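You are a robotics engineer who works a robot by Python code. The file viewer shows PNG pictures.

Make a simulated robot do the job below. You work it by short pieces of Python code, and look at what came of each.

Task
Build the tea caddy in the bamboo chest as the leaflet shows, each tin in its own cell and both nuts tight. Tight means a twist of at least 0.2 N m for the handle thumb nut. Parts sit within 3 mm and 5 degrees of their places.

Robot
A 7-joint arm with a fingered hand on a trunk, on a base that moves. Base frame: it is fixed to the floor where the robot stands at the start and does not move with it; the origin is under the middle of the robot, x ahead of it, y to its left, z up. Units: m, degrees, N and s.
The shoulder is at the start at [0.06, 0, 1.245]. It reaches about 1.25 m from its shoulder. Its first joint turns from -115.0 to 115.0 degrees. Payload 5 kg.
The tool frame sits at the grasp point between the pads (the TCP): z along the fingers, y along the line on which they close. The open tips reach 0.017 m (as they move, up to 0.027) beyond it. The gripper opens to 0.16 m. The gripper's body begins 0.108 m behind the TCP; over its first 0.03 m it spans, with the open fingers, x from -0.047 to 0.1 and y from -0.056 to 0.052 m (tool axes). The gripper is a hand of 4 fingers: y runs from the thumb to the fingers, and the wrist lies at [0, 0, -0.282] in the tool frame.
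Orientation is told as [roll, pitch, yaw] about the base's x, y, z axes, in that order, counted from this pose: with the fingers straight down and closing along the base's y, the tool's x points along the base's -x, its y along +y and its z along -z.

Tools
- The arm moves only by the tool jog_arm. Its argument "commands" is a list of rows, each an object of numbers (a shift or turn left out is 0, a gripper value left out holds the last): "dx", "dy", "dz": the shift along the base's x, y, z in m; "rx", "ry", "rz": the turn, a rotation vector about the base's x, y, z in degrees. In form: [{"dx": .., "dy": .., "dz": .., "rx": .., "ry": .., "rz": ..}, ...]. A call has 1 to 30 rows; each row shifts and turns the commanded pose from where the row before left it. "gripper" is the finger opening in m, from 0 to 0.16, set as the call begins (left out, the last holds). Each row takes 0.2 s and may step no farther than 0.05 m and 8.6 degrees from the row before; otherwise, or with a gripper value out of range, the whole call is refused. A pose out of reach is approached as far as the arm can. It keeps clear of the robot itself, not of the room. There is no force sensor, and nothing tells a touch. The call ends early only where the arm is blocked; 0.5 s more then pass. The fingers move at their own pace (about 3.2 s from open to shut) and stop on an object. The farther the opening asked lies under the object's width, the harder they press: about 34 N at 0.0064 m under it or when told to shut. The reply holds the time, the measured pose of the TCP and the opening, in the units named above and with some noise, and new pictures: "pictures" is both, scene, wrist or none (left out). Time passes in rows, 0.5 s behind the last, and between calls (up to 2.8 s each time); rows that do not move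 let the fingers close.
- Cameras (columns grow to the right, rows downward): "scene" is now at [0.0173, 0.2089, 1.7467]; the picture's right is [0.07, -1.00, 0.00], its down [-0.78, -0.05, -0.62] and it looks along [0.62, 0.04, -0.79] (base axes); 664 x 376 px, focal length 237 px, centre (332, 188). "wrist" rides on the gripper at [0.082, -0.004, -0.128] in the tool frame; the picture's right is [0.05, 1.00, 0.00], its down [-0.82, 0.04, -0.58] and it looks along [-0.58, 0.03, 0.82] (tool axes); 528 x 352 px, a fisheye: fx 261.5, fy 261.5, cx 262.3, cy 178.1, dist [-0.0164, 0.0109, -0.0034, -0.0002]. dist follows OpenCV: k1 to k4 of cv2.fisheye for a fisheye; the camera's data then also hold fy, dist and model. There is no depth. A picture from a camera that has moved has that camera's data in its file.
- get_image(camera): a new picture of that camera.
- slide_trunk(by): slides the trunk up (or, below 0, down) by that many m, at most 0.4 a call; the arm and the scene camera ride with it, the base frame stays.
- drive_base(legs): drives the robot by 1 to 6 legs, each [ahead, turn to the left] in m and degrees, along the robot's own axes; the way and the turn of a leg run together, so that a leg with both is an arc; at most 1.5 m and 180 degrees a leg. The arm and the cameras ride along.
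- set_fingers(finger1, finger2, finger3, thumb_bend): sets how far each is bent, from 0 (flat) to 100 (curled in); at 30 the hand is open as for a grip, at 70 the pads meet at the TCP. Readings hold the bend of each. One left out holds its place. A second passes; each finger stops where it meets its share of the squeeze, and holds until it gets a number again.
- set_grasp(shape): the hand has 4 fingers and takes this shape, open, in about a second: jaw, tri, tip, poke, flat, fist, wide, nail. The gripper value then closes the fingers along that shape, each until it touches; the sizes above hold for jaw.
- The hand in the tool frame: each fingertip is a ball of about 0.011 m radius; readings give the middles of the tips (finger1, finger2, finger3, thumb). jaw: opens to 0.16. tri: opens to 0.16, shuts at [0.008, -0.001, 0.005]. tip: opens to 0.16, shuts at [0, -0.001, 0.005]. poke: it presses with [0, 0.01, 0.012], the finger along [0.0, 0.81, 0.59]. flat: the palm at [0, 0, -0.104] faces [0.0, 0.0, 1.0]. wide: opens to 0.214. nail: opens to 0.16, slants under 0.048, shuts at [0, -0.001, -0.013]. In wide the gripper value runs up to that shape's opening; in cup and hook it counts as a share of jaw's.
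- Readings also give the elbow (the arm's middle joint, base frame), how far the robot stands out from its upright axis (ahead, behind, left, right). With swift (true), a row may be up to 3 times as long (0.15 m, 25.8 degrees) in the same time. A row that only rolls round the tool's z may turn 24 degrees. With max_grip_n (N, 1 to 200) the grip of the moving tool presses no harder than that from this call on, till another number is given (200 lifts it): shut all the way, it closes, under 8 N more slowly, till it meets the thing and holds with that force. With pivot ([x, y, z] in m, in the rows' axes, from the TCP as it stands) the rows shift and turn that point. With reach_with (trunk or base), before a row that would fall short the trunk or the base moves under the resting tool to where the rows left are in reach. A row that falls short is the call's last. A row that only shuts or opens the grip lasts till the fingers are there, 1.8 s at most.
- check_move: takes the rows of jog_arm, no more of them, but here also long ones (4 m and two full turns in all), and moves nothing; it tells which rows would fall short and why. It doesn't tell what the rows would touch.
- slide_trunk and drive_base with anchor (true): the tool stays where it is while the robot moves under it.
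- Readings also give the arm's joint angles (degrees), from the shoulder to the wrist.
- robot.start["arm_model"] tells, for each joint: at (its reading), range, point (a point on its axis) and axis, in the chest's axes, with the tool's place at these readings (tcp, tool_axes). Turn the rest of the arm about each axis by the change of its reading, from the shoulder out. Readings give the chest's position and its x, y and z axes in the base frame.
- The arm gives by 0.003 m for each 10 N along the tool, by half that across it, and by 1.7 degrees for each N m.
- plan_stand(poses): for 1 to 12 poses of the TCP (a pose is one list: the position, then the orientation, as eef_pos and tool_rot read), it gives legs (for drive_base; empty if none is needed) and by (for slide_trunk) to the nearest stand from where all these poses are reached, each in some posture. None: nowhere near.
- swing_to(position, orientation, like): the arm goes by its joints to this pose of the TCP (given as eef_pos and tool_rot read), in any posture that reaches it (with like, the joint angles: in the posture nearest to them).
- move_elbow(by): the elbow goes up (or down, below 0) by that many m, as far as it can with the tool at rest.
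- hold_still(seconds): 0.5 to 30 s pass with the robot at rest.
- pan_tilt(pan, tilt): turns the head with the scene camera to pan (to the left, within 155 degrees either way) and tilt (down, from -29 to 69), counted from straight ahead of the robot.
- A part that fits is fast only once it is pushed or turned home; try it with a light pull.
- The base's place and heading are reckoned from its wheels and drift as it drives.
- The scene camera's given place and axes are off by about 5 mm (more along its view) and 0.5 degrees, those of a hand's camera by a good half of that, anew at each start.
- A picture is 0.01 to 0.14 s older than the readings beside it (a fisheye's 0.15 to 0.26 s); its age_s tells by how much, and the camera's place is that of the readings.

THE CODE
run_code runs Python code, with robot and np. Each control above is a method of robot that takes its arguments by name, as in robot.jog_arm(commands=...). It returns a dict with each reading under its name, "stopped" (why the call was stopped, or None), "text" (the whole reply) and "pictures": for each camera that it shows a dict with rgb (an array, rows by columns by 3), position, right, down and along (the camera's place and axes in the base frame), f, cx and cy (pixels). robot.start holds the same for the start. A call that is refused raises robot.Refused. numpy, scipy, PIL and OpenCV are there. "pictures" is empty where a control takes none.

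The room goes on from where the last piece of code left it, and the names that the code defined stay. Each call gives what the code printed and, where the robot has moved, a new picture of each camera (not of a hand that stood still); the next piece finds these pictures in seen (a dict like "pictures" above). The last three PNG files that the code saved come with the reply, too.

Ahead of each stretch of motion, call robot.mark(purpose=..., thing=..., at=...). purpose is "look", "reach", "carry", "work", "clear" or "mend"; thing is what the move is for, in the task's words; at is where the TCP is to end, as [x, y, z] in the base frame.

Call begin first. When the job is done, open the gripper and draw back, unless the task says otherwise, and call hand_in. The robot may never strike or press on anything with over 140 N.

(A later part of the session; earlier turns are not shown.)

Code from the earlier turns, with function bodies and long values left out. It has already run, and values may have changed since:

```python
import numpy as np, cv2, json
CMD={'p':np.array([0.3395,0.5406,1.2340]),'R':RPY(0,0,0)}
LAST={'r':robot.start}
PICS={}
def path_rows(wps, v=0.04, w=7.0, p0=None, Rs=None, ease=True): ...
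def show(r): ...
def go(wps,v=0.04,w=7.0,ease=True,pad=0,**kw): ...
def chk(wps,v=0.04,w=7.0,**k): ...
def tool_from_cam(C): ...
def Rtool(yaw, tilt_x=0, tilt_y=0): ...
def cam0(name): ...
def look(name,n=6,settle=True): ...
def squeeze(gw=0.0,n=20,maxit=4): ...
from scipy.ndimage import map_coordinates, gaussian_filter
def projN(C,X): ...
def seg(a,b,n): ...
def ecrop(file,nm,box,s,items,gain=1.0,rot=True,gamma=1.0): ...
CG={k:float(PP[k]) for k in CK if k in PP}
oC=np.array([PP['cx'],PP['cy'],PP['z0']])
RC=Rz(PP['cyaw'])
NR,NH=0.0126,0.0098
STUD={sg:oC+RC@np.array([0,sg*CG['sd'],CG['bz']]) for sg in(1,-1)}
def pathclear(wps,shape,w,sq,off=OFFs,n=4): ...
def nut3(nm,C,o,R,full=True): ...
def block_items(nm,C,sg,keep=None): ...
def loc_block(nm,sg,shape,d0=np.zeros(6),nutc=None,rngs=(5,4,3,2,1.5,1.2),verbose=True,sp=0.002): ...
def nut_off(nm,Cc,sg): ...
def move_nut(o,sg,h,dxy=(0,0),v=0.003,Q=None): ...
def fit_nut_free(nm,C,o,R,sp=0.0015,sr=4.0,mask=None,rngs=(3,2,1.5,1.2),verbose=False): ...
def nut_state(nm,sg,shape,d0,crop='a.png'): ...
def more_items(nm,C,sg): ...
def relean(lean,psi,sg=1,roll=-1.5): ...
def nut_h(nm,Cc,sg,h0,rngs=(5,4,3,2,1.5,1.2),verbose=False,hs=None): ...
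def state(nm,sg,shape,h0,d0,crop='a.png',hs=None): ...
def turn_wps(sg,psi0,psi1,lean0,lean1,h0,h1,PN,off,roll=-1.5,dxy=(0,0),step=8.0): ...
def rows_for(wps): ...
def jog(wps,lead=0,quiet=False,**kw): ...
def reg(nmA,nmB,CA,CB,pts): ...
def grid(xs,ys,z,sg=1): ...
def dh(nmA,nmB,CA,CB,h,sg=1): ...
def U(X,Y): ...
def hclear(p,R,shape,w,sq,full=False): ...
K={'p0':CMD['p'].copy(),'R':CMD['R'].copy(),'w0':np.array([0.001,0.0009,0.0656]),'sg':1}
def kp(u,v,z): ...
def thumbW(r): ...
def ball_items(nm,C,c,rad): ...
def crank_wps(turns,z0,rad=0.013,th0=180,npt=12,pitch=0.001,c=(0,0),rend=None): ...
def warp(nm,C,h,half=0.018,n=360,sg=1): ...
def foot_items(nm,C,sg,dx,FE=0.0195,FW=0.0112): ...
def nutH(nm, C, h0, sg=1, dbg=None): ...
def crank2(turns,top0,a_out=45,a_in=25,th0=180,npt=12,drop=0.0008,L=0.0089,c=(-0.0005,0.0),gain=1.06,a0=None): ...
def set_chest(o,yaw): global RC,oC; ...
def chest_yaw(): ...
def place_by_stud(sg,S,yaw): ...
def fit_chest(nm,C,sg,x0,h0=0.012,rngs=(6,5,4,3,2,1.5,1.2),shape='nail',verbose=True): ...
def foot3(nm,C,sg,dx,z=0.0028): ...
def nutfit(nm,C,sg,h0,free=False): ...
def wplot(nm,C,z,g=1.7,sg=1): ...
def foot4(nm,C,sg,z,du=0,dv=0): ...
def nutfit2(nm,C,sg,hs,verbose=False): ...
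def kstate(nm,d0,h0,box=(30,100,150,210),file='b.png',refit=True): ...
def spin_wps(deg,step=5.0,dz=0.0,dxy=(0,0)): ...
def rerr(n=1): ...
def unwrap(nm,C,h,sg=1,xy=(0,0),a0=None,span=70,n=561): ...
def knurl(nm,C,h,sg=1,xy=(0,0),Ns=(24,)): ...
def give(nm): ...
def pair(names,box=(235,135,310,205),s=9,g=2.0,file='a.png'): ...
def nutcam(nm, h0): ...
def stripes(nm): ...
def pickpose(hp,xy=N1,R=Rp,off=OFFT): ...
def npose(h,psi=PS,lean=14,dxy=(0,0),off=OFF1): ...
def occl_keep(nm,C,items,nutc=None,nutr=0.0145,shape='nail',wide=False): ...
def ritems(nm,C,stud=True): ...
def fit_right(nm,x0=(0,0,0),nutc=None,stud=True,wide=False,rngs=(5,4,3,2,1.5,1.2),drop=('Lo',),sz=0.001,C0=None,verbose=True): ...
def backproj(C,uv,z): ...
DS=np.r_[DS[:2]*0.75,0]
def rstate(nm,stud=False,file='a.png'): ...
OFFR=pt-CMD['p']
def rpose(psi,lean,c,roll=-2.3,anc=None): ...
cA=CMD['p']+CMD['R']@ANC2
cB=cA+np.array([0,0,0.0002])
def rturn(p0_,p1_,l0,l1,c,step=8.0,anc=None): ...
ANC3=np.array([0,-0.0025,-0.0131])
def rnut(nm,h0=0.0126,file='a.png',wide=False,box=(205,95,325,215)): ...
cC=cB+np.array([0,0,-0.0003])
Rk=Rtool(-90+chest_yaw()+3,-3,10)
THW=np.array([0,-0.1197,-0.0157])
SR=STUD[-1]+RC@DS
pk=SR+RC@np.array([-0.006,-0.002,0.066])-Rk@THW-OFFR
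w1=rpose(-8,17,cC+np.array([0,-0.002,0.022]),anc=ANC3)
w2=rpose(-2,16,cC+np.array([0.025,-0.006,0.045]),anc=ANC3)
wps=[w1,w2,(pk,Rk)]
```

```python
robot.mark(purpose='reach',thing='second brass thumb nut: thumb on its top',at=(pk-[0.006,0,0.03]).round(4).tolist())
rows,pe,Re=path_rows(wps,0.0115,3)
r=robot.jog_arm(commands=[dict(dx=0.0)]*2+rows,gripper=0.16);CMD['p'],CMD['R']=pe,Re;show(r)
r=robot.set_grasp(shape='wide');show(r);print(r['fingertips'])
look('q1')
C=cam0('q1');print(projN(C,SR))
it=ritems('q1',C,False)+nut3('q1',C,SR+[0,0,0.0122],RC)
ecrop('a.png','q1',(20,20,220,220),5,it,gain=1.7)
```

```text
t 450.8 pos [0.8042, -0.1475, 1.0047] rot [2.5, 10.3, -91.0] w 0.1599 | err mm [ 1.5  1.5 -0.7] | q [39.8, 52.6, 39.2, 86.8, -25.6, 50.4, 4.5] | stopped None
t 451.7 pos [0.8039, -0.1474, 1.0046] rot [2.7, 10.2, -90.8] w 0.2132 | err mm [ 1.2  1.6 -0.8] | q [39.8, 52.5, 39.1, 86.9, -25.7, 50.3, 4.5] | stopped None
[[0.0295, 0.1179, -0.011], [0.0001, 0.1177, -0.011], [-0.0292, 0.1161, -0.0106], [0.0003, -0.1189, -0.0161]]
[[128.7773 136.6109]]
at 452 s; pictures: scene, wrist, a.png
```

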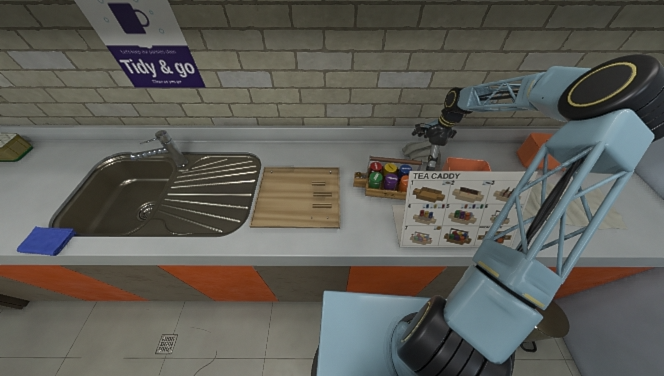

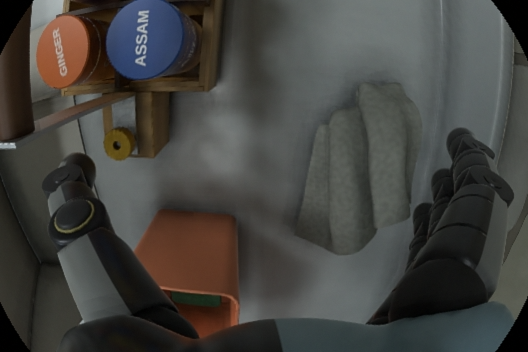

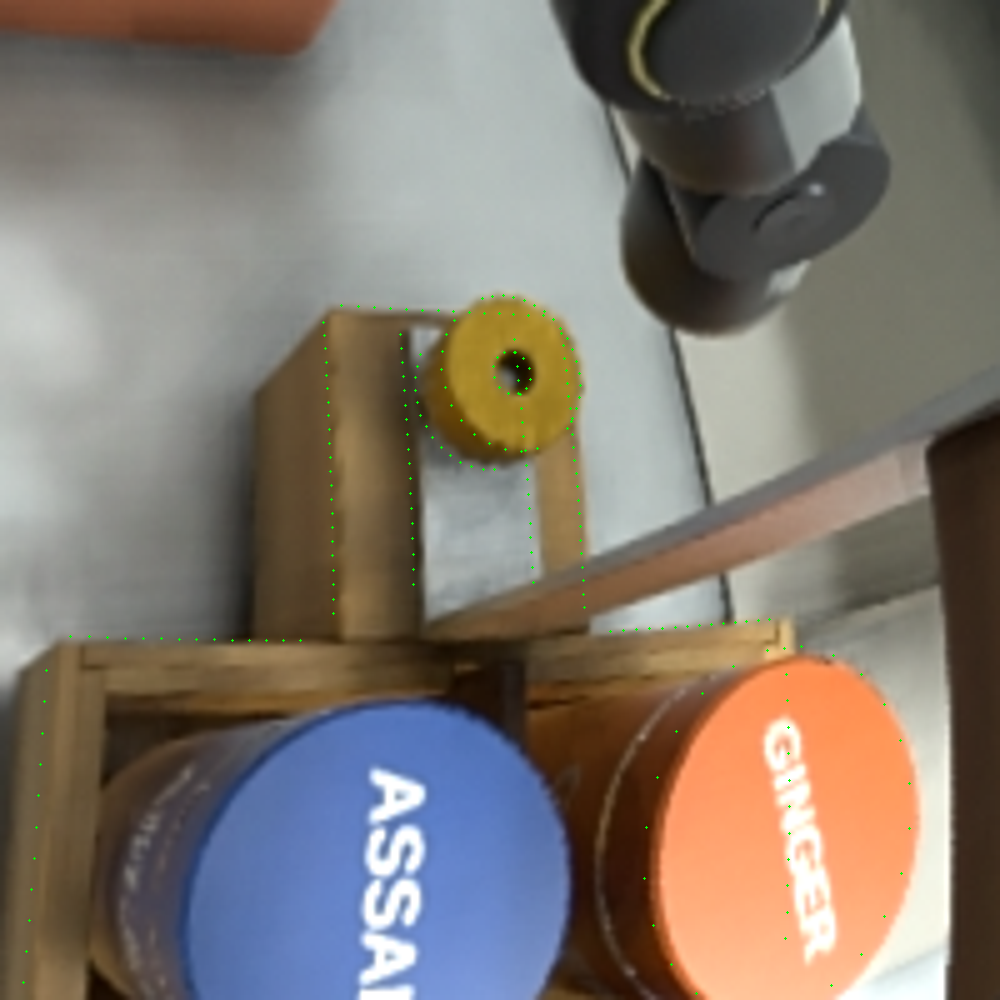

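```python
_rit=ritems
def ritems(nm,C,stud=True):
    it=_rit(nm,C,stud);cp=RC.T@(C['position']-oC);G=CG
    if cp[0]>0.04:
        for k,(X,T) in {'b+':seg((G['bw'],-G['a']-0.012,0),(G['bw'],-G['bl']+0.002,0),12),'v+':seg((G['bw'],-G['bl'],0.003),(G['bw'],-G['bl'],G['bz']-0.003),12)}.items(): it.append((nm,C,oC+X@RC.T,T@RC.T,k))
    return it
def qstate(nm,h0,settle=True,file='b.png',hs=None):
    if settle: look(nm)
    it,Cc=fit_right(nm,(0,0,0),nutc=STUD[-1]+[0,0,h0+0.005],stud=False,rngs=(5,4,3,2,1.5,1.2),wide=True,sz=0.0007)
    S0=STUD[-1].copy();STUD[-1]=S0+RC@DS
    q,x,itn=nutfit2(nm,Cc,-1,h0+np.arange(-0.002,0.0021,0.001) if hs is None else hs)
    pt,Rt=tool_from_cam(Cc);tp=np.array(PICS[nm]['reading']['fingertips']);W=(pt+tp@Rt.T-STUD[-1])@RC;STUD[-1]=S0
    print(nm,'nut',np.round(x*1000,2),'q',round(q,2),'thumb',np.round(W[3]*1000,1),'tip',tp[3],'give',give(nm));show(LAST['r'])
    uv=projN(Cc,S0+[0,0,0.015])[0].astype(int);ecrop(file,nm,(uv[0]-70,uv[1]-60,uv[0]+60,uv[1]+60),7,it+itn,gain=1.9)
    return Cc,x,W[3]
Cc,x,Wt=qstate('q1',0.0122,settle=False)
```

```text
q1/t+ 22/22 0.29~0.49 | q1/w+ 14/14 0.02~0.34 | q1/r+ 11/12 -0.07~0.38 | q1/f+ 16/18 -0.34~0.13 | q1/t- 8/8 0.22~0.11 | q1/w- 14/14 0.04~0.22 | q1/f- 7/7 -0.12~0.10 | q1/te 6/6 -0.06~0.22 | q1/b+ 11/12 0.52~0.38 | q1/v+ 12/12 -0.08~0.07
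shift [-1.64  0.54  0.32  0.21] sd [0.1  0.06 0.05 0.21] stud [ 0.6925 -0.1467  0.9472] yaw -3.52
q1 nut [ 0.42 -0.69 11.8 ] q 0.39 thumb [-5.  -3.2 67. ] tip [ 0.0003 -0.1191 -0.0161] give [0.18 0.41 0.15]
t 452.2 pos [0.8039, -0.1474, 1.0046] rot [2.7, 10.2, -90.8] w 0.2138 | err mm [ 1.2  1.6 -0.8] | q [39.8, 52.5, 39.1, 86.9, -25.7, 50.3, 4.5] | stopped None
at 452 s; pictures: b.png
```

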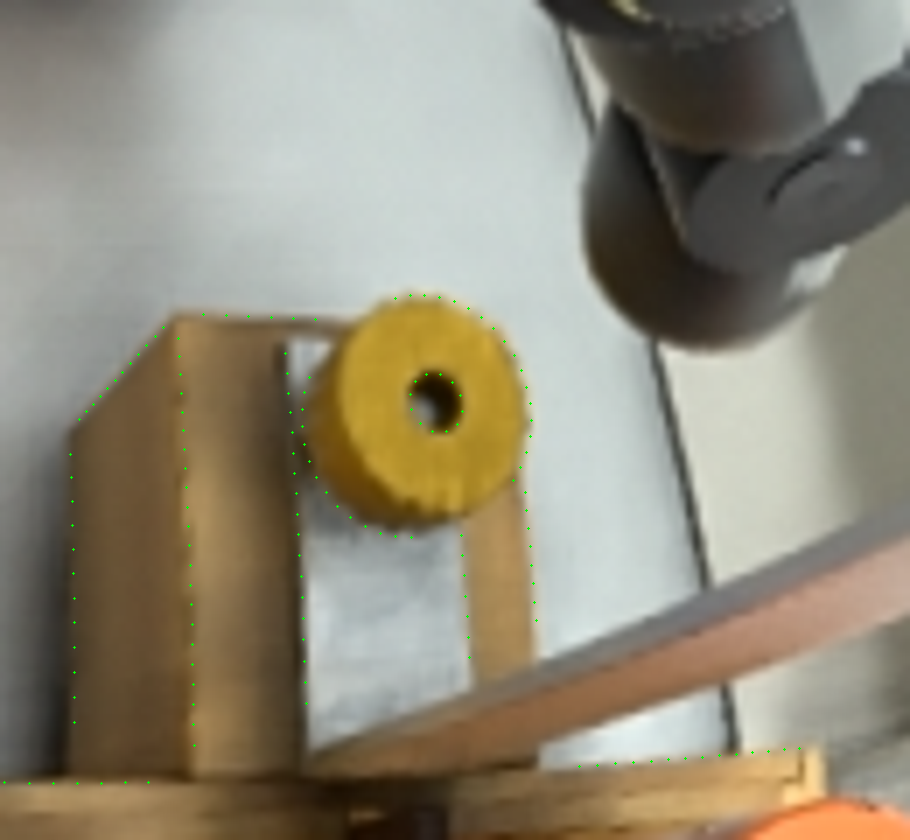

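```python
K.update(sg=-1,p0=CMD['p'].copy(),R=CMD['R'].copy(),w0=np.array([-0.0052,-0.0018,0.0672]))
r=go([(kp(-0.0115,0,0.0362),K['R'])],v=0.011)
Cc,x,Wt=qstate('q2',0.012)
```

```text
t 453.4 pos [0.7972, -0.145, 0.9733] rot [2.7, 10.3, -90.7] w 0.2138 | err mm [ 0.7  1.9 -1.1] | q [39.3, 53.9, 37.7, 88.4, -26.4, 47.3, 4.8] | stopped None
q2/t+ 22/22 0.26~0.56 | q2/w+ 14/14 -0.01~0.33 | q2/r+ 8/12 -0.02~0.17 | q2/f+ 18/18 -0.46~0.24 | q2/t- 8/8 0.35~0.11 | q2/w- 14/14 0.02~0.30 | q2/f- 7/7 -0.10~0.11 | q2/te 6/6 0.08~0.16 | q2/b+ 10/12 0.58~0.36 | q2/v+ 12/12 -0.02~0.09
shift [ 1.23  0.35 -0.05 -0.13] sd [0.08 0.05 0.05 0.17] stud [ 0.6937 -0.1464  0.9472] yaw -3.57
q2 nut [ 0.31 -0.47 12.46] q 0.42 thumb [-11.9  -1.6  35.6] tip [ 0.0003 -0.1191 -0.0161] give [0.21 0.34 0.13]
t 453.9 pos [0.7971, -0.1453, 0.9736] rot [2.7, 10.2, -90.8] w 0.2138 | err mm [ 0.6  1.6 -0.8] | q [39.3, 53.9, 37.7, 88.4, -26.4, 47.2, 4.8] | stopped None
at 454 s; pictures: scene, wrist, b.png
```

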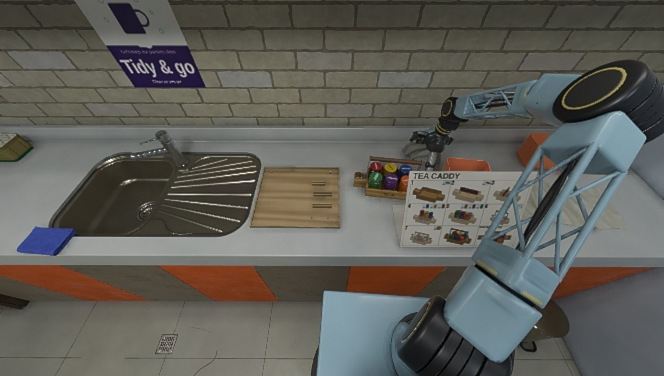

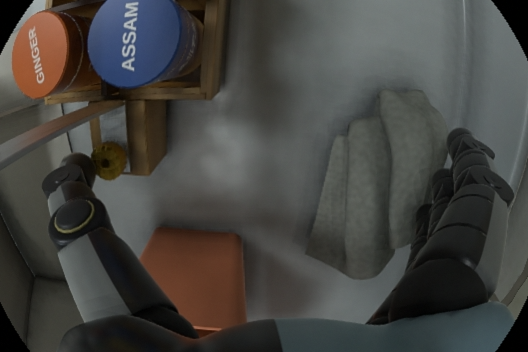

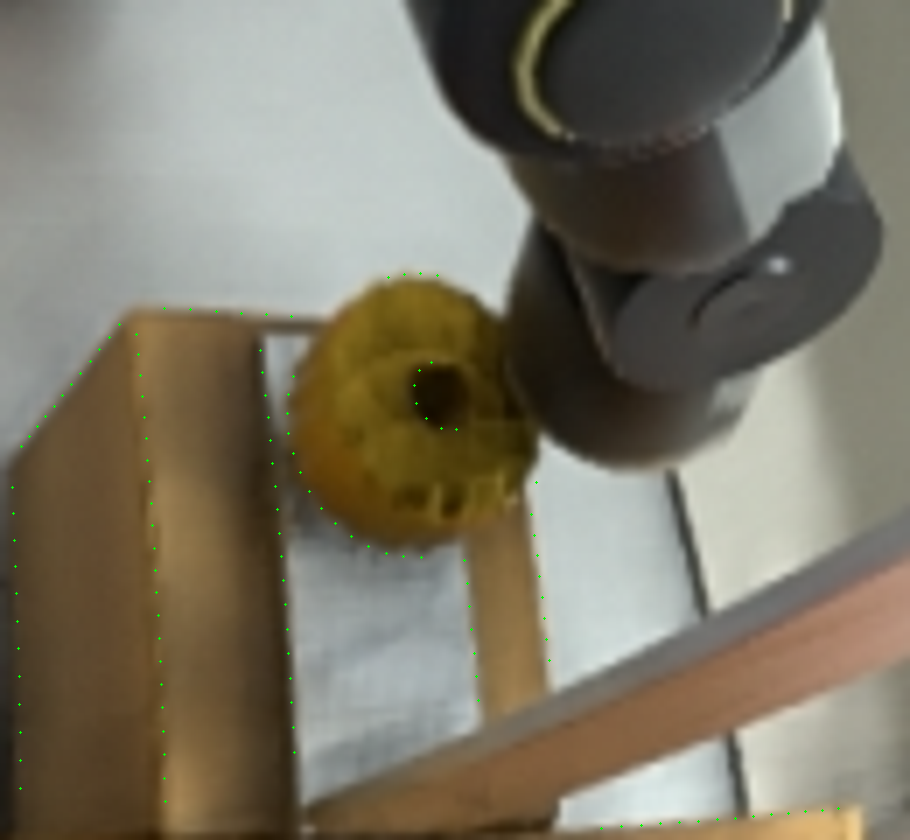

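```python
cK=(0.0005,0.0002);zc=0.0277
wps=[(kp(-0.0113,0,0.0315),K['R']),(kp(-0.0113,0,zc),K['R'])]+crank_wps(2,zc,rad=0.013,c=cK,pitch=0.0008,rend=0.012);zc-=0.0016
robot.mark(purpose='work',thing='second brass thumb nut: spin it down the stud',at=wps[-1][0].round(4).tolist())
r=jog(wps)
Cc,x,Wt=qstate('q3',0.011)
```

```text
t 459.6 pos [0.797, -0.1453, 0.9668] rot [1.2, 9.9, -90.7] w 0.2125 | err mm [0.5 1.4 2.5] | q [38.4, 55.0, 37.3, 86.9, -26.9, 49.1, 5.0] | stopped None
q3/t+ 22/22 0.16~0.63 | q3/w+ 14/14 -0.03~0.37 | q3/r+ 10/12 -0.13~0.43 | q3/f+ 18/18 -0.48~0.36 | q3/t- 8/8 0.46~0.09 | q3/w- 14/14 -0.09~0.29 | q3/f- 7/7 -0.14~0.12 | q3/te 6/6 0.15~0.11 | q3/b+ 11/12 0.89~0.26 | q3/v+ 12/12 0.05~0.05
shift [ 1.33  0.06 -0.09  1.32] sd [0.08 0.05 0.05 0.16] stud [ 0.6951 -0.1463  0.9472] yaw -3.66
q3 nut [ 0.33 -0.51 11.17] q 0.47 thumb [-13.4  -3.3  32.3] tip [ 0.     -0.1209 -0.0174] give [-0.24  1.56  0.48]
t 460.1 pos [0.7987, -0.145, 0.9669] rot [1.4, 9.8, -90.5] w 0.2136 | err mm [2.2 1.7 2.6] | q [38.5, 55.0, 37.3, 87.1, -27.0, 48.6, 4.9] | stopped None
at 460 s; pictures: scene, wrist, b.png
```

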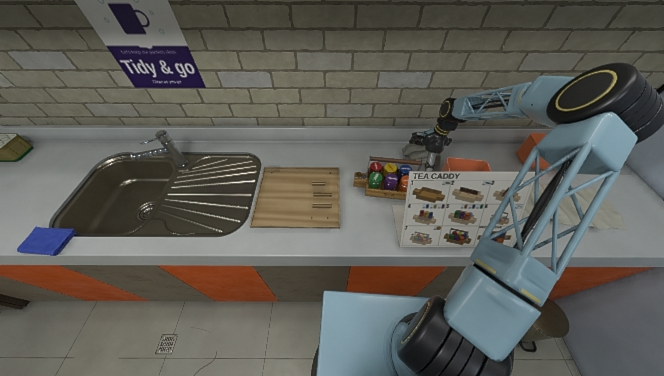

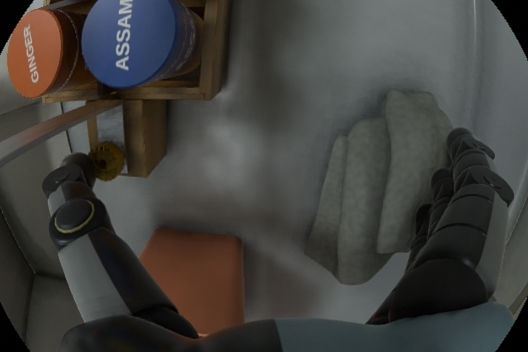

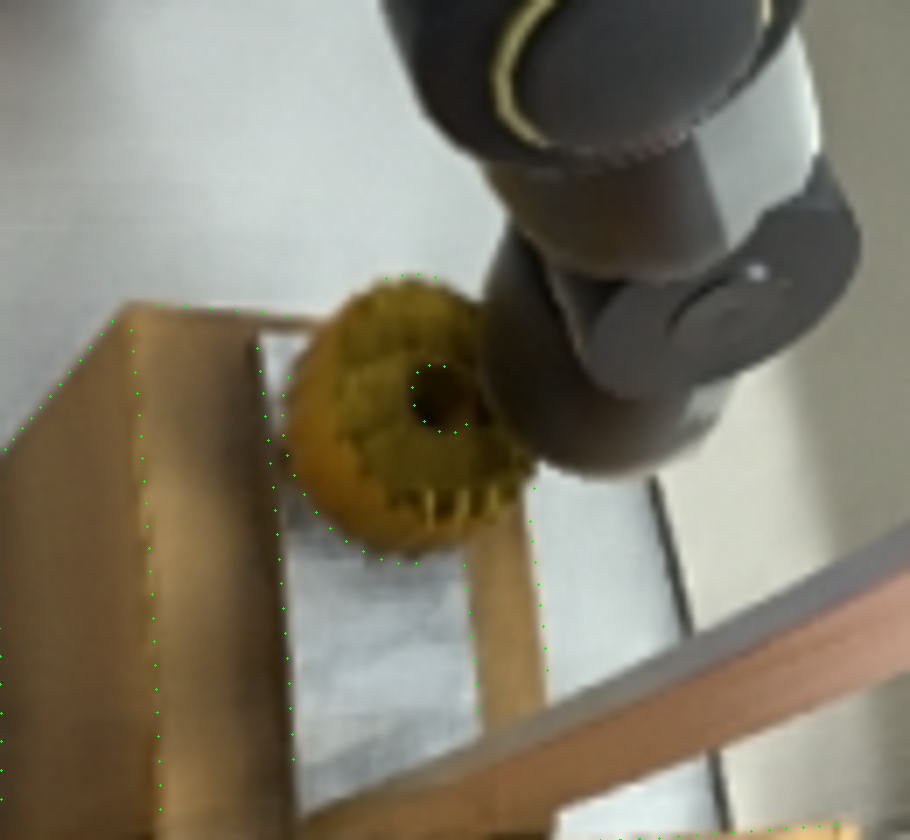

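```python
cK=(0.0013,0.0007);zc-=0.001
wps=crank_wps(3,zc,rad=0.0132,c=cK,npt=10,pitch=0.0007,rend=0.0122);zc-=0.0021
robot.mark(purpose='work',thing='second brass thumb nut: spin it down the stud',at=wps[-1][0].round(4).tolist())
r=jog(wps)
Cc,x,Wt=qstate('q4',0.0095)
```

```text
t 466.5 pos [0.7981, -0.1458, 0.964] rot [0.6, 9.8, -90.9] w 0.2127 | err mm [0.9 0.4 2.8] | q [38.1, 55.4, 37.1, 86.3, -26.8, 49.7, 4.8] | stopped None
q4/t+ 21/22 0.43~0.64 | q4/w+ 14/14 -0.08~0.34 | q4/r+ 8/12 -0.12~0.13 | q4/f+ 16/18 -0.57~0.51 | q4/t- 8/8 0.28~0.08 | q4/w- 14/14 -0.08~0.21 | q4/f- 7/7 -0.36~0.11 | q4/te 6/6 0.01~0.14 | q4/b+ 10/12 0.76~0.25 | q4/v+ 12/12 -0.05~0.09
shift [-2.54 -1.54 -0.03 -0.36] sd [0.08 0.05 0.05 0.16] stud [ 0.6925 -0.1478  0.9472] yaw -3.68
q4 nut [ 0.3  -0.47  9.57] q 0.28 thumb [-9.6 -3.3 30.1] tip [ 0.     -0.1185 -0.0163] give [-0.17  2.18  0.5 ]
t 467.0 pos [0.7993, -0.1452, 0.9637] rot [0.9, 9.8, -90.7] w 0.2138 | err mm [2.1 1.  2.5] | q [38.2, 55.4, 37.1, 86.5, -26.9, 49.4, 4.8] | stopped None
at 467 s; pictures: scene, wrist, b.png
```

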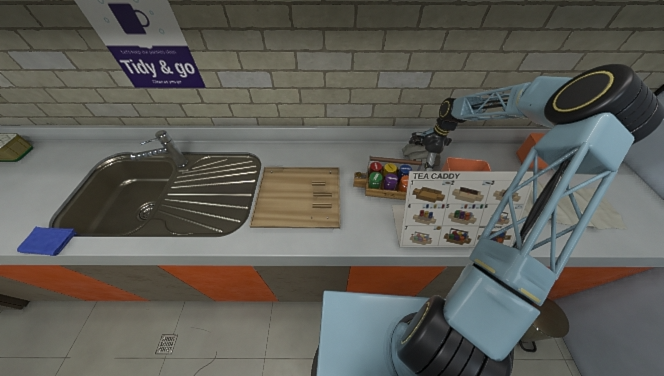

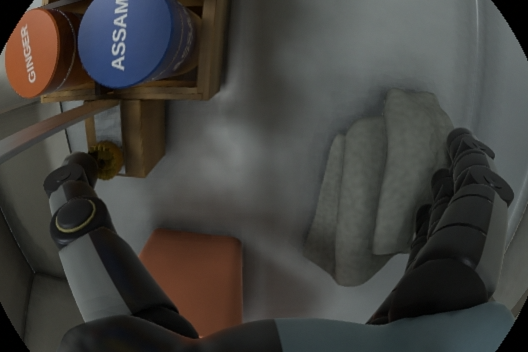

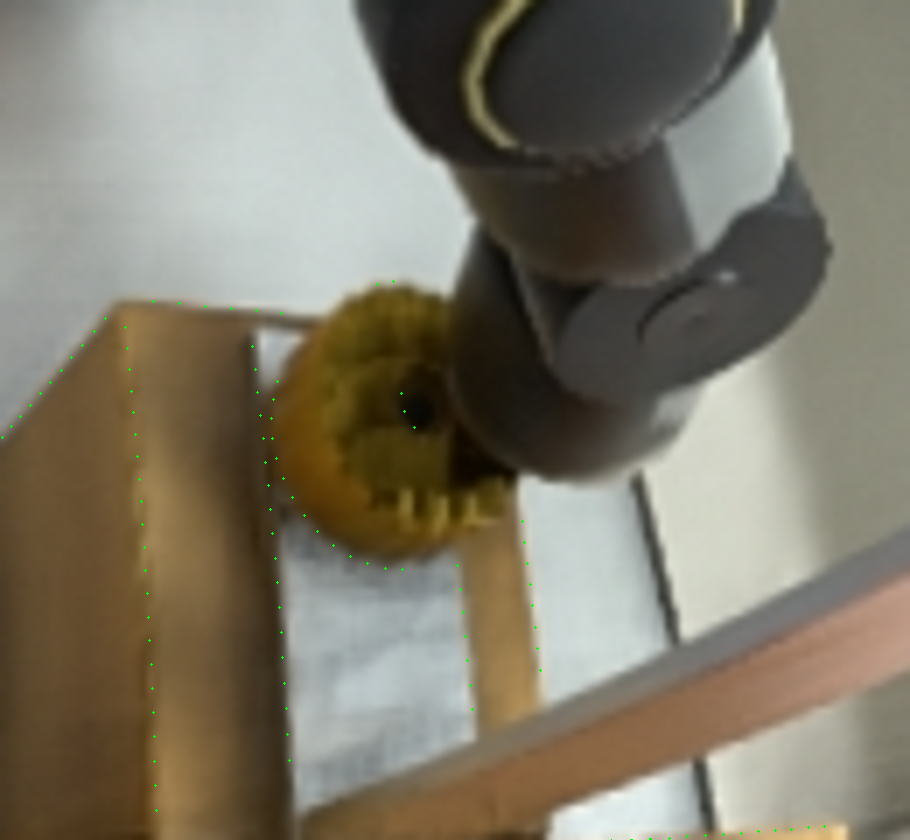

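```python
cK=(0.0002,-0.0004)
wps=crank_wps(2,zc,rad=0.013,c=cK,npt=12,pitch=0.0003,rend=0.012);zc-=0.0006
robot.mark(purpose='work',thing='second brass thumb nut: spin it down the stud',at=wps[-1][0].round(4).tolist())
r=jog(wps)
Cc,x,Wt=qstate('q5',0.009)
```

```text
t 472.3 pos [0.7972, -0.1475, 0.9641] rot [1.1, 9.7, -90.5] w 0.2119 | err mm [ 1.  -0.3  3.5] | q [38.3, 55.1, 36.8, 86.8, -26.5, 49.0, 4.2] | stopped None
q5/t+ 21/22 0.35~0.48 | q5/w+ 14/14 -0.10~0.25 | q5/r+ 9/12 -0.29~0.21 | q5/f+ 17/17 -0.39~0.53 | q5/t- 8/8 0.22~0.07 | q5/w- 14/14 -0.12~0.25 | q5/f- 7/7 -0.19~0.08 | q5/te 6/6 -0.01~0.18 | q5/b+ 8/12 1.04~0.25 | q5/v+ 12/12 0.02~0.09
shift [ 0.37  1.96 -0.25  0.94] sd [0.08 0.05 0.04 0.15] stud [ 0.6929 -0.1459  0.9472] yaw -3.94
q5 nut [ 0.19 -0.3   9.03] q 0.6 thumb [-12.   -6.2  29.6] tip [ 0.     -0.1201 -0.017 ] give [-0.23  1.77  0.71]
t 472.9 pos [0.7959, -0.1459, 0.9639] rot [1.2, 9.8, -90.5] w 0.2139 | err mm [-0.3  1.3  3.3] | q [38.3, 55.0, 36.8, 87.1, -26.5, 48.6, 4.3] | stopped None
at 473 s; pictures: scene, wrist, b.png
```

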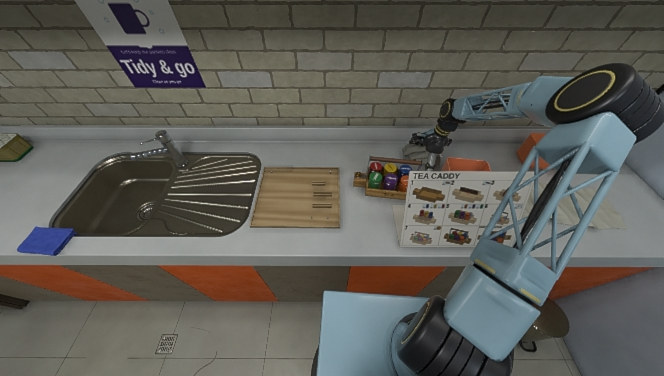

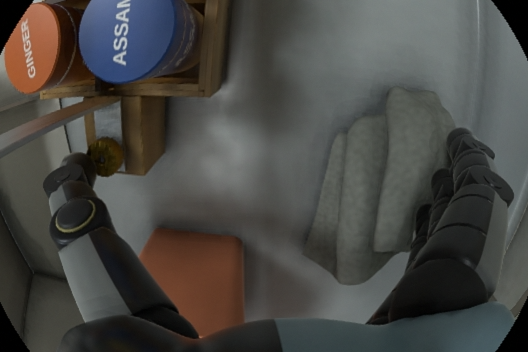

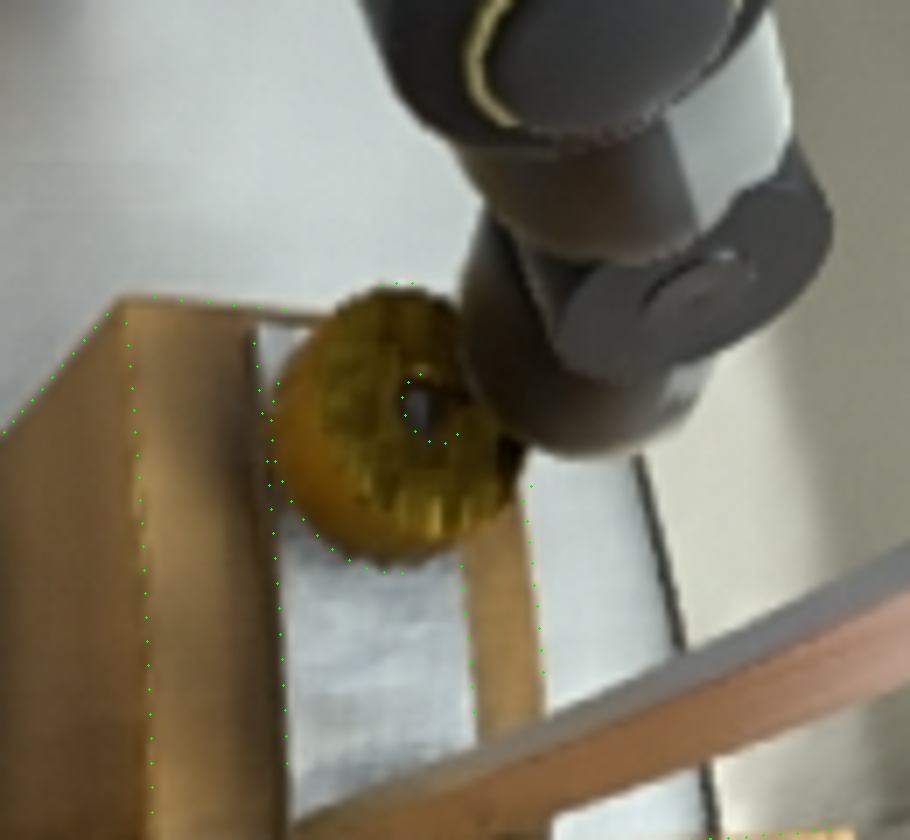

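```python
cD=cB+np.array([-0.0006,0.0008,-0.0032])
p1=CMD['p']+np.array([0,-0.001,0.022]);p2=CMD['p']+np.array([-0.008,-0.006,0.054])
wa=rpose(12,16,cD+[0.03,-0.004,0.046],anc=ANC3);wb=rpose(24,19,cD+[0.002,-0.001,0.026],anc=ANC3);wc=rpose(26,20,cD+[0,0,0.009],anc=ANC3)
robot.mark(purpose='reach',thing='second brass thumb nut: pinch to tighten',at=wc[0].round(4).tolist())
go([(p1,K['R']),(p2,K['R'])],v=0.016)
r=robot.set_grasp(shape='nail');show(r)
wps=[wa,wb,wc]
print(pathclear(wps[:1],'nail',0.16,False,off=OFFR),pathclear(wps[:2],'nail',0.09,False,off=OFFR),pathclear(wps,'nail',0.05,False,off=OFFR),pathclear(wps,'nail',0.036,False,off=OFFR))
rows,_,_=path_rows(wps,0.0095,4);print(len(rows))
```

```text
t 474.3 pos [0.7892, -0.1506, 1.0125] rot [3.1, 10.0, -90.7] w 0.2136 | err mm [ 1.   2.6 -2.1] | q [41.0, 50.5, 39.2, 89.7, -25.4, 49.2, 4.3] | stopped None
t 475.2 pos [0.7895, -0.1509, 1.0127] rot [3.1, 10.0, -90.7] w 0.1594 | err mm [ 1.3  2.3 -1.9] | q [41.0, 50.6, 39.2, 89.6, -25.3, 49.2, 4.3] | stopped None
[('upright', 31)] [('upright', 29), ('tins', 20)] [('upright', 29), ('upright', 22), ('block', 14)] [('upright', 29), ('upright', 19), ('block', 13)]
14
at 475 s; pictures: scene, wrist
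```

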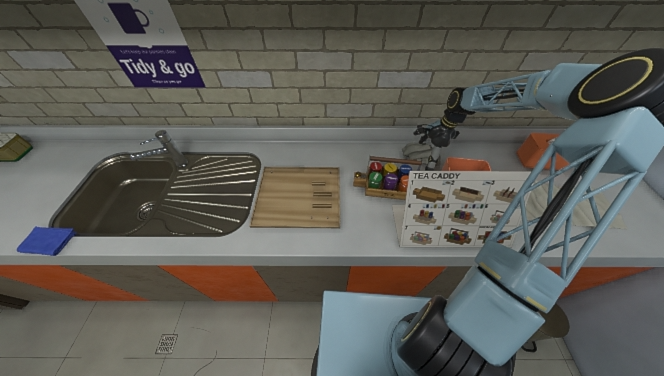

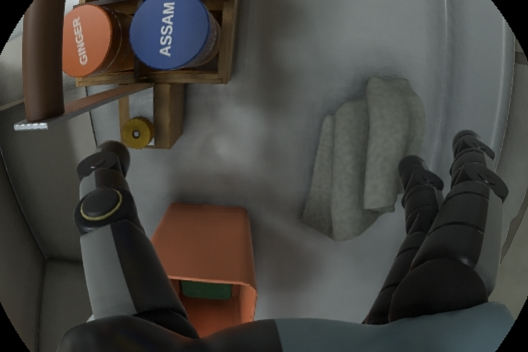

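```python
look('r0',settle=False)
r=go(wps,v=0.0095,w=4,gripper=0.036)
Cc,o,W=rnut('r1',h0=0.0088)
```

```text
t 478.3 pos [0.689, -0.1402, 0.9606] rot [2.4, 20.1, -68.0] w 0.038 | err mm [ 0.4  1.7 -2.3] | q [51.8, 56.1, 47.1, 98.1, -26.2, 52.0, -19.5] | stopped None
r1/t+ 21/22 0.24~0.52 | r1/w+ 10/10 -0.05~0.27 | r1/f+ 9/9 -0.49~0.18 | r1/t- 14/17 -0.55~0.58 | r1/w- 14/14 0.04~0.26 | r1/r- 7/7 0.06~0.09 | r1/f- 11/11 0.19~0.19 | r1/te 4/4 0.14~0.11
shift [ 0.5   0.56 -0.22 -0.59] sd [0.04 0.04 0.05 0.15] stud [ 0.6934 -0.1453  0.9472] yaw -4.16
nut [-0.1  -0.85  8.7 ] tips [[27.6, 12.3, 24.3], [-26.1, -15.3, 24.1]] give [ 0.05 -0.12 -0.14] [('block', 10), ('foot', 12), ('upright', 16)]
t 478.8 pos [0.6893, -0.14, 0.9607] rot [2.4, 20.0, -68.2] w 0.037 | err mm [ 0.7  1.9 -2.2] | q [51.8, 56.1, 47.1, 98.1, -26.2, 52.0, -19.5] | stopped None
at 479 s; pictures: scene, wrist, a.png
```

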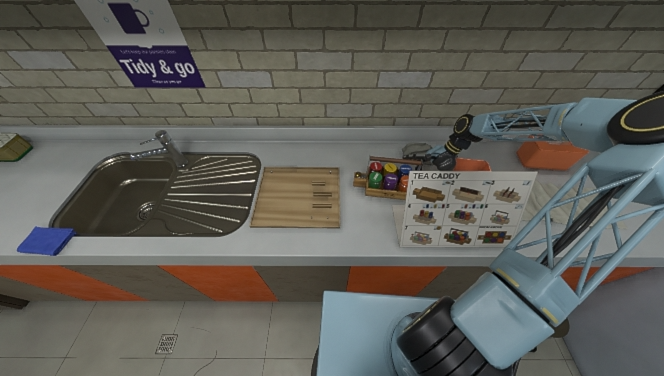

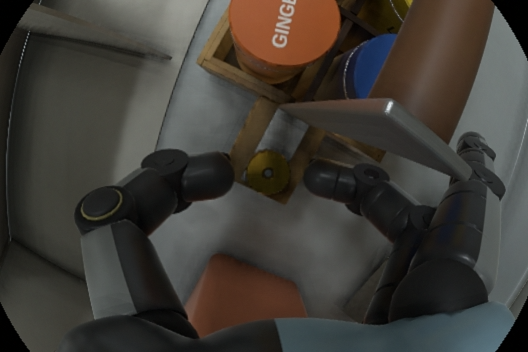

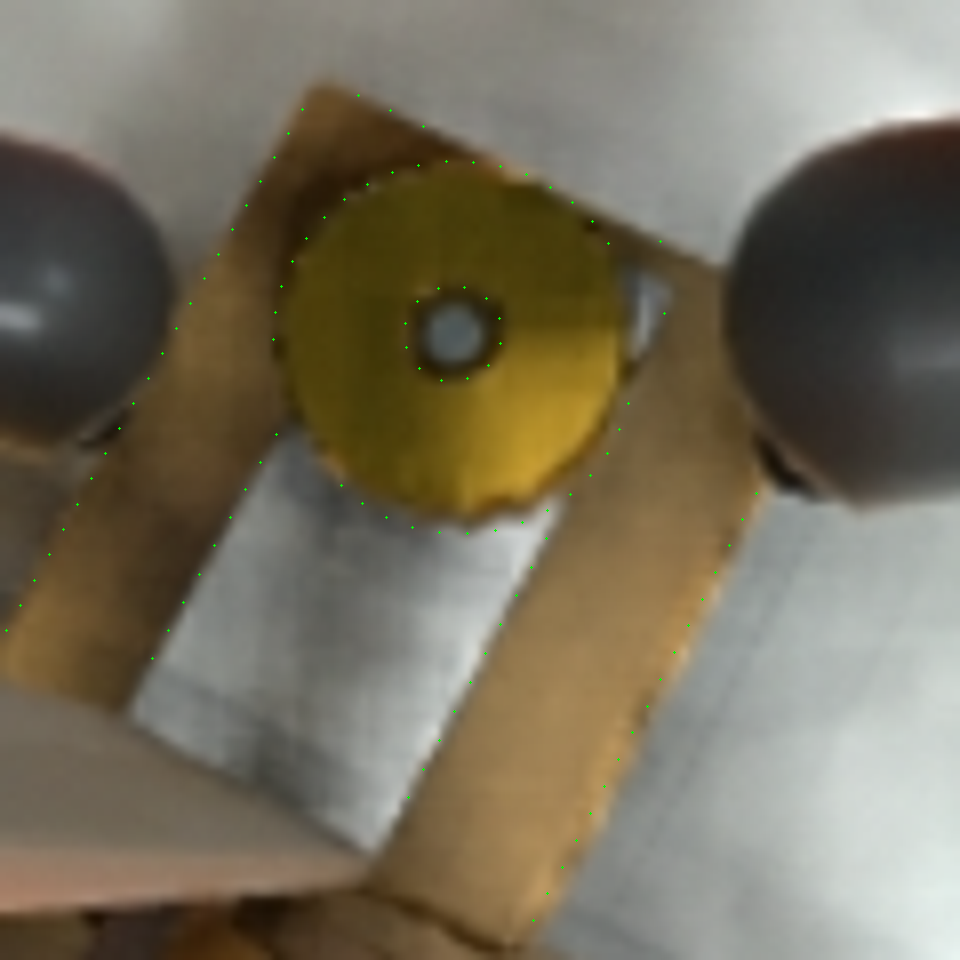

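```python
cE=cD+np.array([-0.0013,0.0005,0.0008])
r=go([rpose(26,20.5,cE+[0,0,0.004],anc=ANC3),rpose(26,21,cE,anc=ANC3)],v=0.005)
robot.mark(purpose='work',thing='second brass thumb nut: tighten',at=CMD['p'].round(4).tolist())
r=squeeze(0.0,34)
Cc,o,W=rnut('r2',h0=0.0088,file='c.png')
ANC=np.array([0,(LAST['r']['fingertips'][1][1]+LAST['r']['fingertips'][3][1])/2+0.0005,-0.0138])
wps=spin_wps(-30,5);print(pathclear(wps+spin_wps(-36,36),'nail',0.02,True,off=OFFR),hclear(spin_wps(-36,36)[0][0]+OFFR,spin_wps(-36,36)[0][1],'nail',0.02,True,True))
```

```text
t 479.5 pos [0.6884, -0.14, 0.952] rot [2.3, 20.8, -68.1] w 0.037 | err mm [ 1.1  1.2 -2.7] | q [52.2, 57.4, 47.6, 97.7, -26.8, 52.3, -19.3] | stopped None
t 481.7 pos [0.6883, -0.138, 0.952] rot [2.0, 20.9, -68.3] w 0.0175 | err mm [ 1.   3.2 -2.7] | q [51.9, 57.4, 47.4, 97.6, -26.7, 52.6, -19.0] | stopped None
[[0.0297, 0.104, -0.0001], [-0.0003, 0.0188, -0.0117], [-0.0299, 0.1018, 0.0016], [-0.0002, -0.0237, -0.0137]]
r2/t+ 9/10 0.21~0.46 | r2/w+ 11/11 -0.11~0.39 | r2/f+ 6/6 -0.40~0.22 | r2/t- 14/14 -0.72~0.76 | r2/w- 14/14 -0.04~0.24 | r2/r- 7/7 -0.06~0.08 | r2/f- 10/10 0.35~0.15 | r2/te 3/3 0.22~0.09
shift [-0.82  0.17 -0.07  0.18] sd [0.04 0.04 0.05 0.16] stud [ 0.6926 -0.1451  0.9472] yaw -4.23
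nut [-0.23 -1.11  8.62] tips [[18.0, 8.8, 15.5], [-20.2, -9.9, 15.9]] give [-0.15  0.28 -0.06] [('block', 3), ('foot', 6), ('upright', 14)]
t 482.2 pos [0.6883, -0.138, 0.952] rot [2.0, 20.9, -68.3] w 0.0175 | err mm [ 1.   3.2 -2.7] | q [51.9, 57.4, 47.4, 97.6, -26.7, 52.6, -19.0] | stopped None
[('foot', 4), ('foot', 4), ('foot', 5), ('foot', 5), ('foot', 5), ('foot', 5), ('foot', 5)] {'upright': 14, 'bar': 16, 'foot': 5, 'block': 5, 'chest': 26, 'tins': 29, 'leaf': 46, 'counter': 34, 'tub': 14}
at 482 s; pictures: scene, wrist, c.png
```

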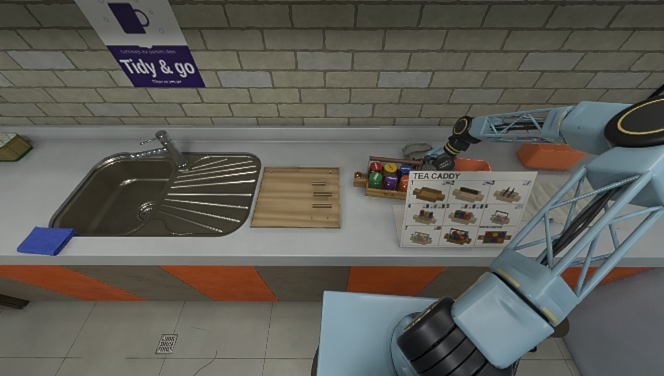

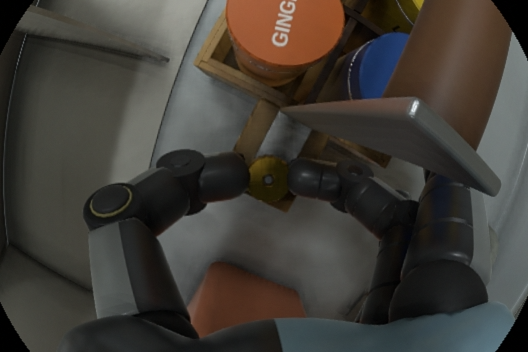

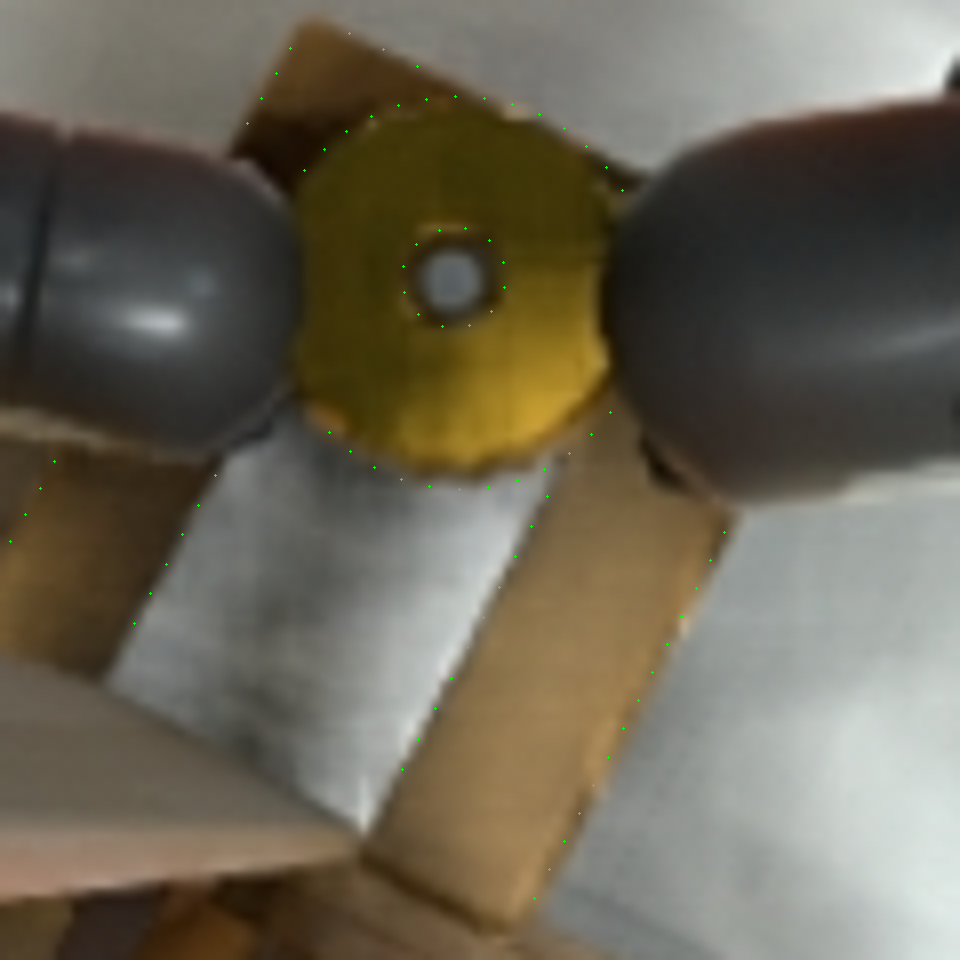

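```python
r=jog(spin_wps(-30,5,dz=0.0006))
look('r3',n=12);print(give('r3'),LAST['r']['fingertips']);show(LAST['r'])
pair(['r2','r3'],box=(232,145,304,215),s=9,g=2.4)
```

```text
t 483.7 pos [0.692, -0.1369, 0.952] rot [2.1, 21.2, -97.8] w 0.0167 | err mm [ 2.   5.3 -3.3] | q [52.4, 51.7, 42.2, 105.2, -18.5, 36.5, 1.5] | stopped None
[0.1  0.11 0.24] [[0.0302, 0.0987, 0.0025], [0.0004, 0.018, -0.0121], [-0.0297, 0.0945, 0.0047], [0.0007, -0.021, -0.0146]]
t 484.2 pos [0.692, -0.137, 0.9521] rot [2.1, 21.2, -97.8] w 0.0167 | err mm [ 2.   5.2 -3.2] | q [52.4, 51.7, 42.3, 105.3, -18.4, 36.3, 1.6] | stopped None
at 484 s; pictures: scene, wrist, a.png
```

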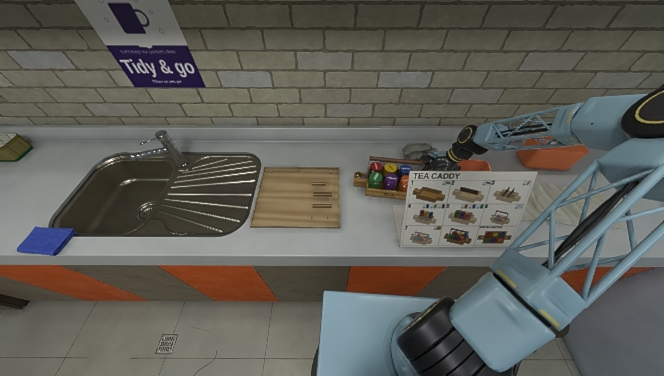

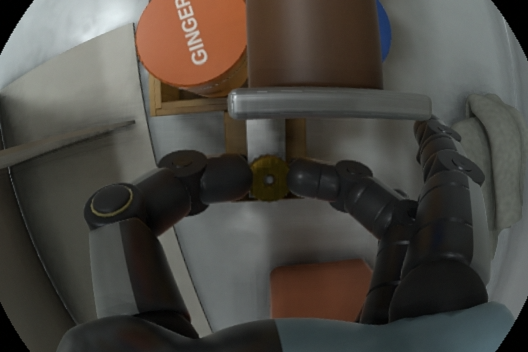

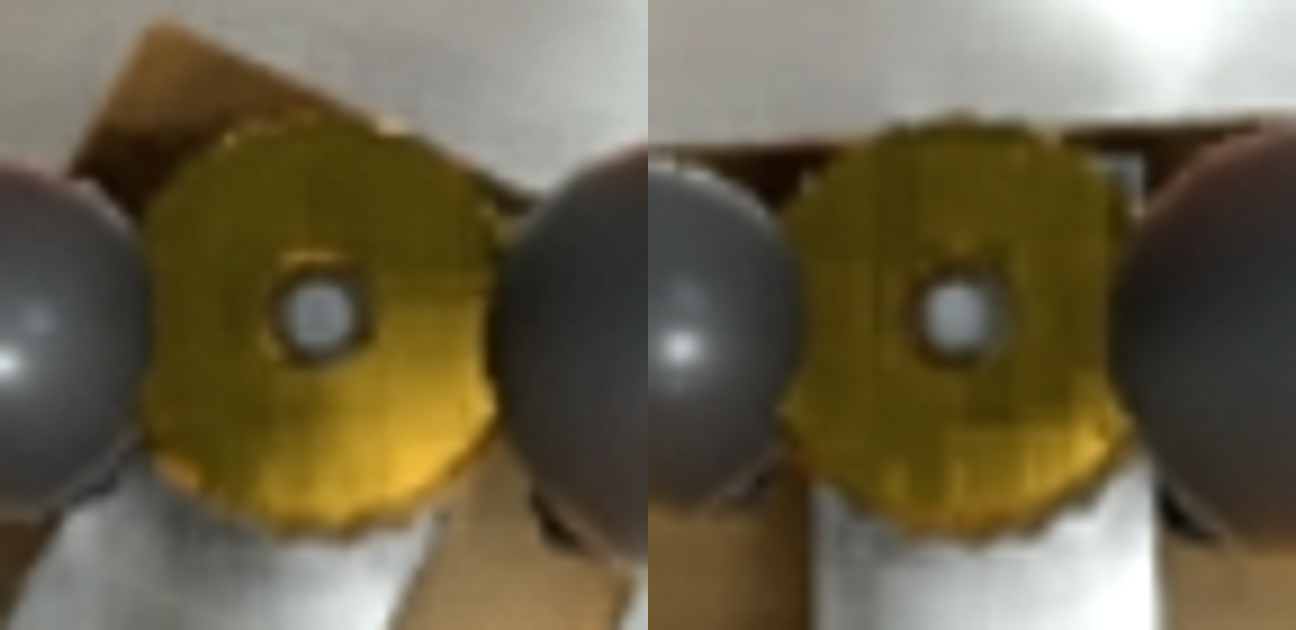

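```python
def teeth(nm):
    C=cam0(nm);pt,Rt=tool_from_cam(C);im=np.asarray(PICS[nm]['rgb'],float);z=STUD[-1][2]+0.0086
    # the stud's bright tip gives the axis
    uv=projN(C,pt+Rt@np.array([0,-0.001,-0.0165]))[0];yy,xx=np.mgrid[int(uv[1])-7:int(uv[1])+8,int(uv[0])-7:int(uv[0])+8];b=im[yy,xx,2];w=np.clip(b-0.5*(b.max()+np.median(b)),0,None)
    c=backproj(C,np.array([(xx*w).sum(),(yy*w).sum()])/w.sum(),z+0.0092);cp=C['position']-c;ac=np.degrees(np.arctan2(cp[1],cp[0]));out=[]
    for a0,zz in((ac,z+0.0008),(ac+180,z+NH-0.0005)):
        a=a0+np.linspace(-48,48,385);A,R_=np.meshgrid(np.radians(a),np.linspace(0.0113,0.0131,13))
        q=projN(C,np.stack([c[0]+R_.ravel()*np.cos(A).ravel(),c[1]+R_.ravel()*np.sin(A).ravel(),np.full(A.size,zz)],1))
        p=map_coordinates(im.sum(2),[q[:,1],q[:,0]],order=3).reshape(A.shape).mean(0);p=np.log(p);p=p-gaussian_filter(p,24)
        F=(p*np.hanning(len(p))*np.exp(-22j*np.radians(a))).sum()/192;out.append((round(abs(F),3),round((-np.degrees(np.angle(F))/22)%(360/22),1)))
    return nm,round(ac,1),[tuple(map(float,o)) for o in out]
r=jog(spin_wps(-6,3))
look('r4',n=12);print(give('r4'),LAST['r']['fingertips']);show(LAST['r'])
for nm in('p10','r1','r2','r3','r4'): print(teeth(nm))
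pair(['r3','r4'],box=(232,145,304,215),s=9,g=2.4)
```

```text
t 485.1 pos [0.6919, -0.1399, 0.952] rot [2.4, 21.1, -103.3] w 0.0166 | err mm [ 1.5  2.7 -3.3] | q [52.3, 50.7, 41.4, 106.9, -17.8, 33.0, 6.2] | stopped None
[ 0.09 -0.17  0.79] [[0.0302, 0.0953, 0.0042], [0.0002, 0.0187, -0.0119], [-0.0297, 0.0945, 0.0047], [0.0007, -0.021, -0.0146]]
t 485.6 pos [0.692, -0.1399, 0.9521] rot [2.4, 21.1, -103.3] w 0.0164 | err mm [ 1.6  2.7 -3.2] | q [52.3, 50.7, 41.4, 106.8, -17.8, 33.1, 6.2] | stopped None
('p10', np.float64(127.1), [(0.016, 3.7), (0.003, 2.0)])
('r1', np.float64(129.3), [(0.021, 11.5), (0.007, 1.9)])
('r2', np.float64(127.4), [(0.022, 11.2), (0.005, 9.6)])
('r3', np.float64(99.6), [(0.048, 14.0), (0.03, 14.0)])
('r4', np.float64(95.5), [(0.033, 12.3), (0.049, 11.2)])
at 486 s; pictures: scene, wrist, a.png
```

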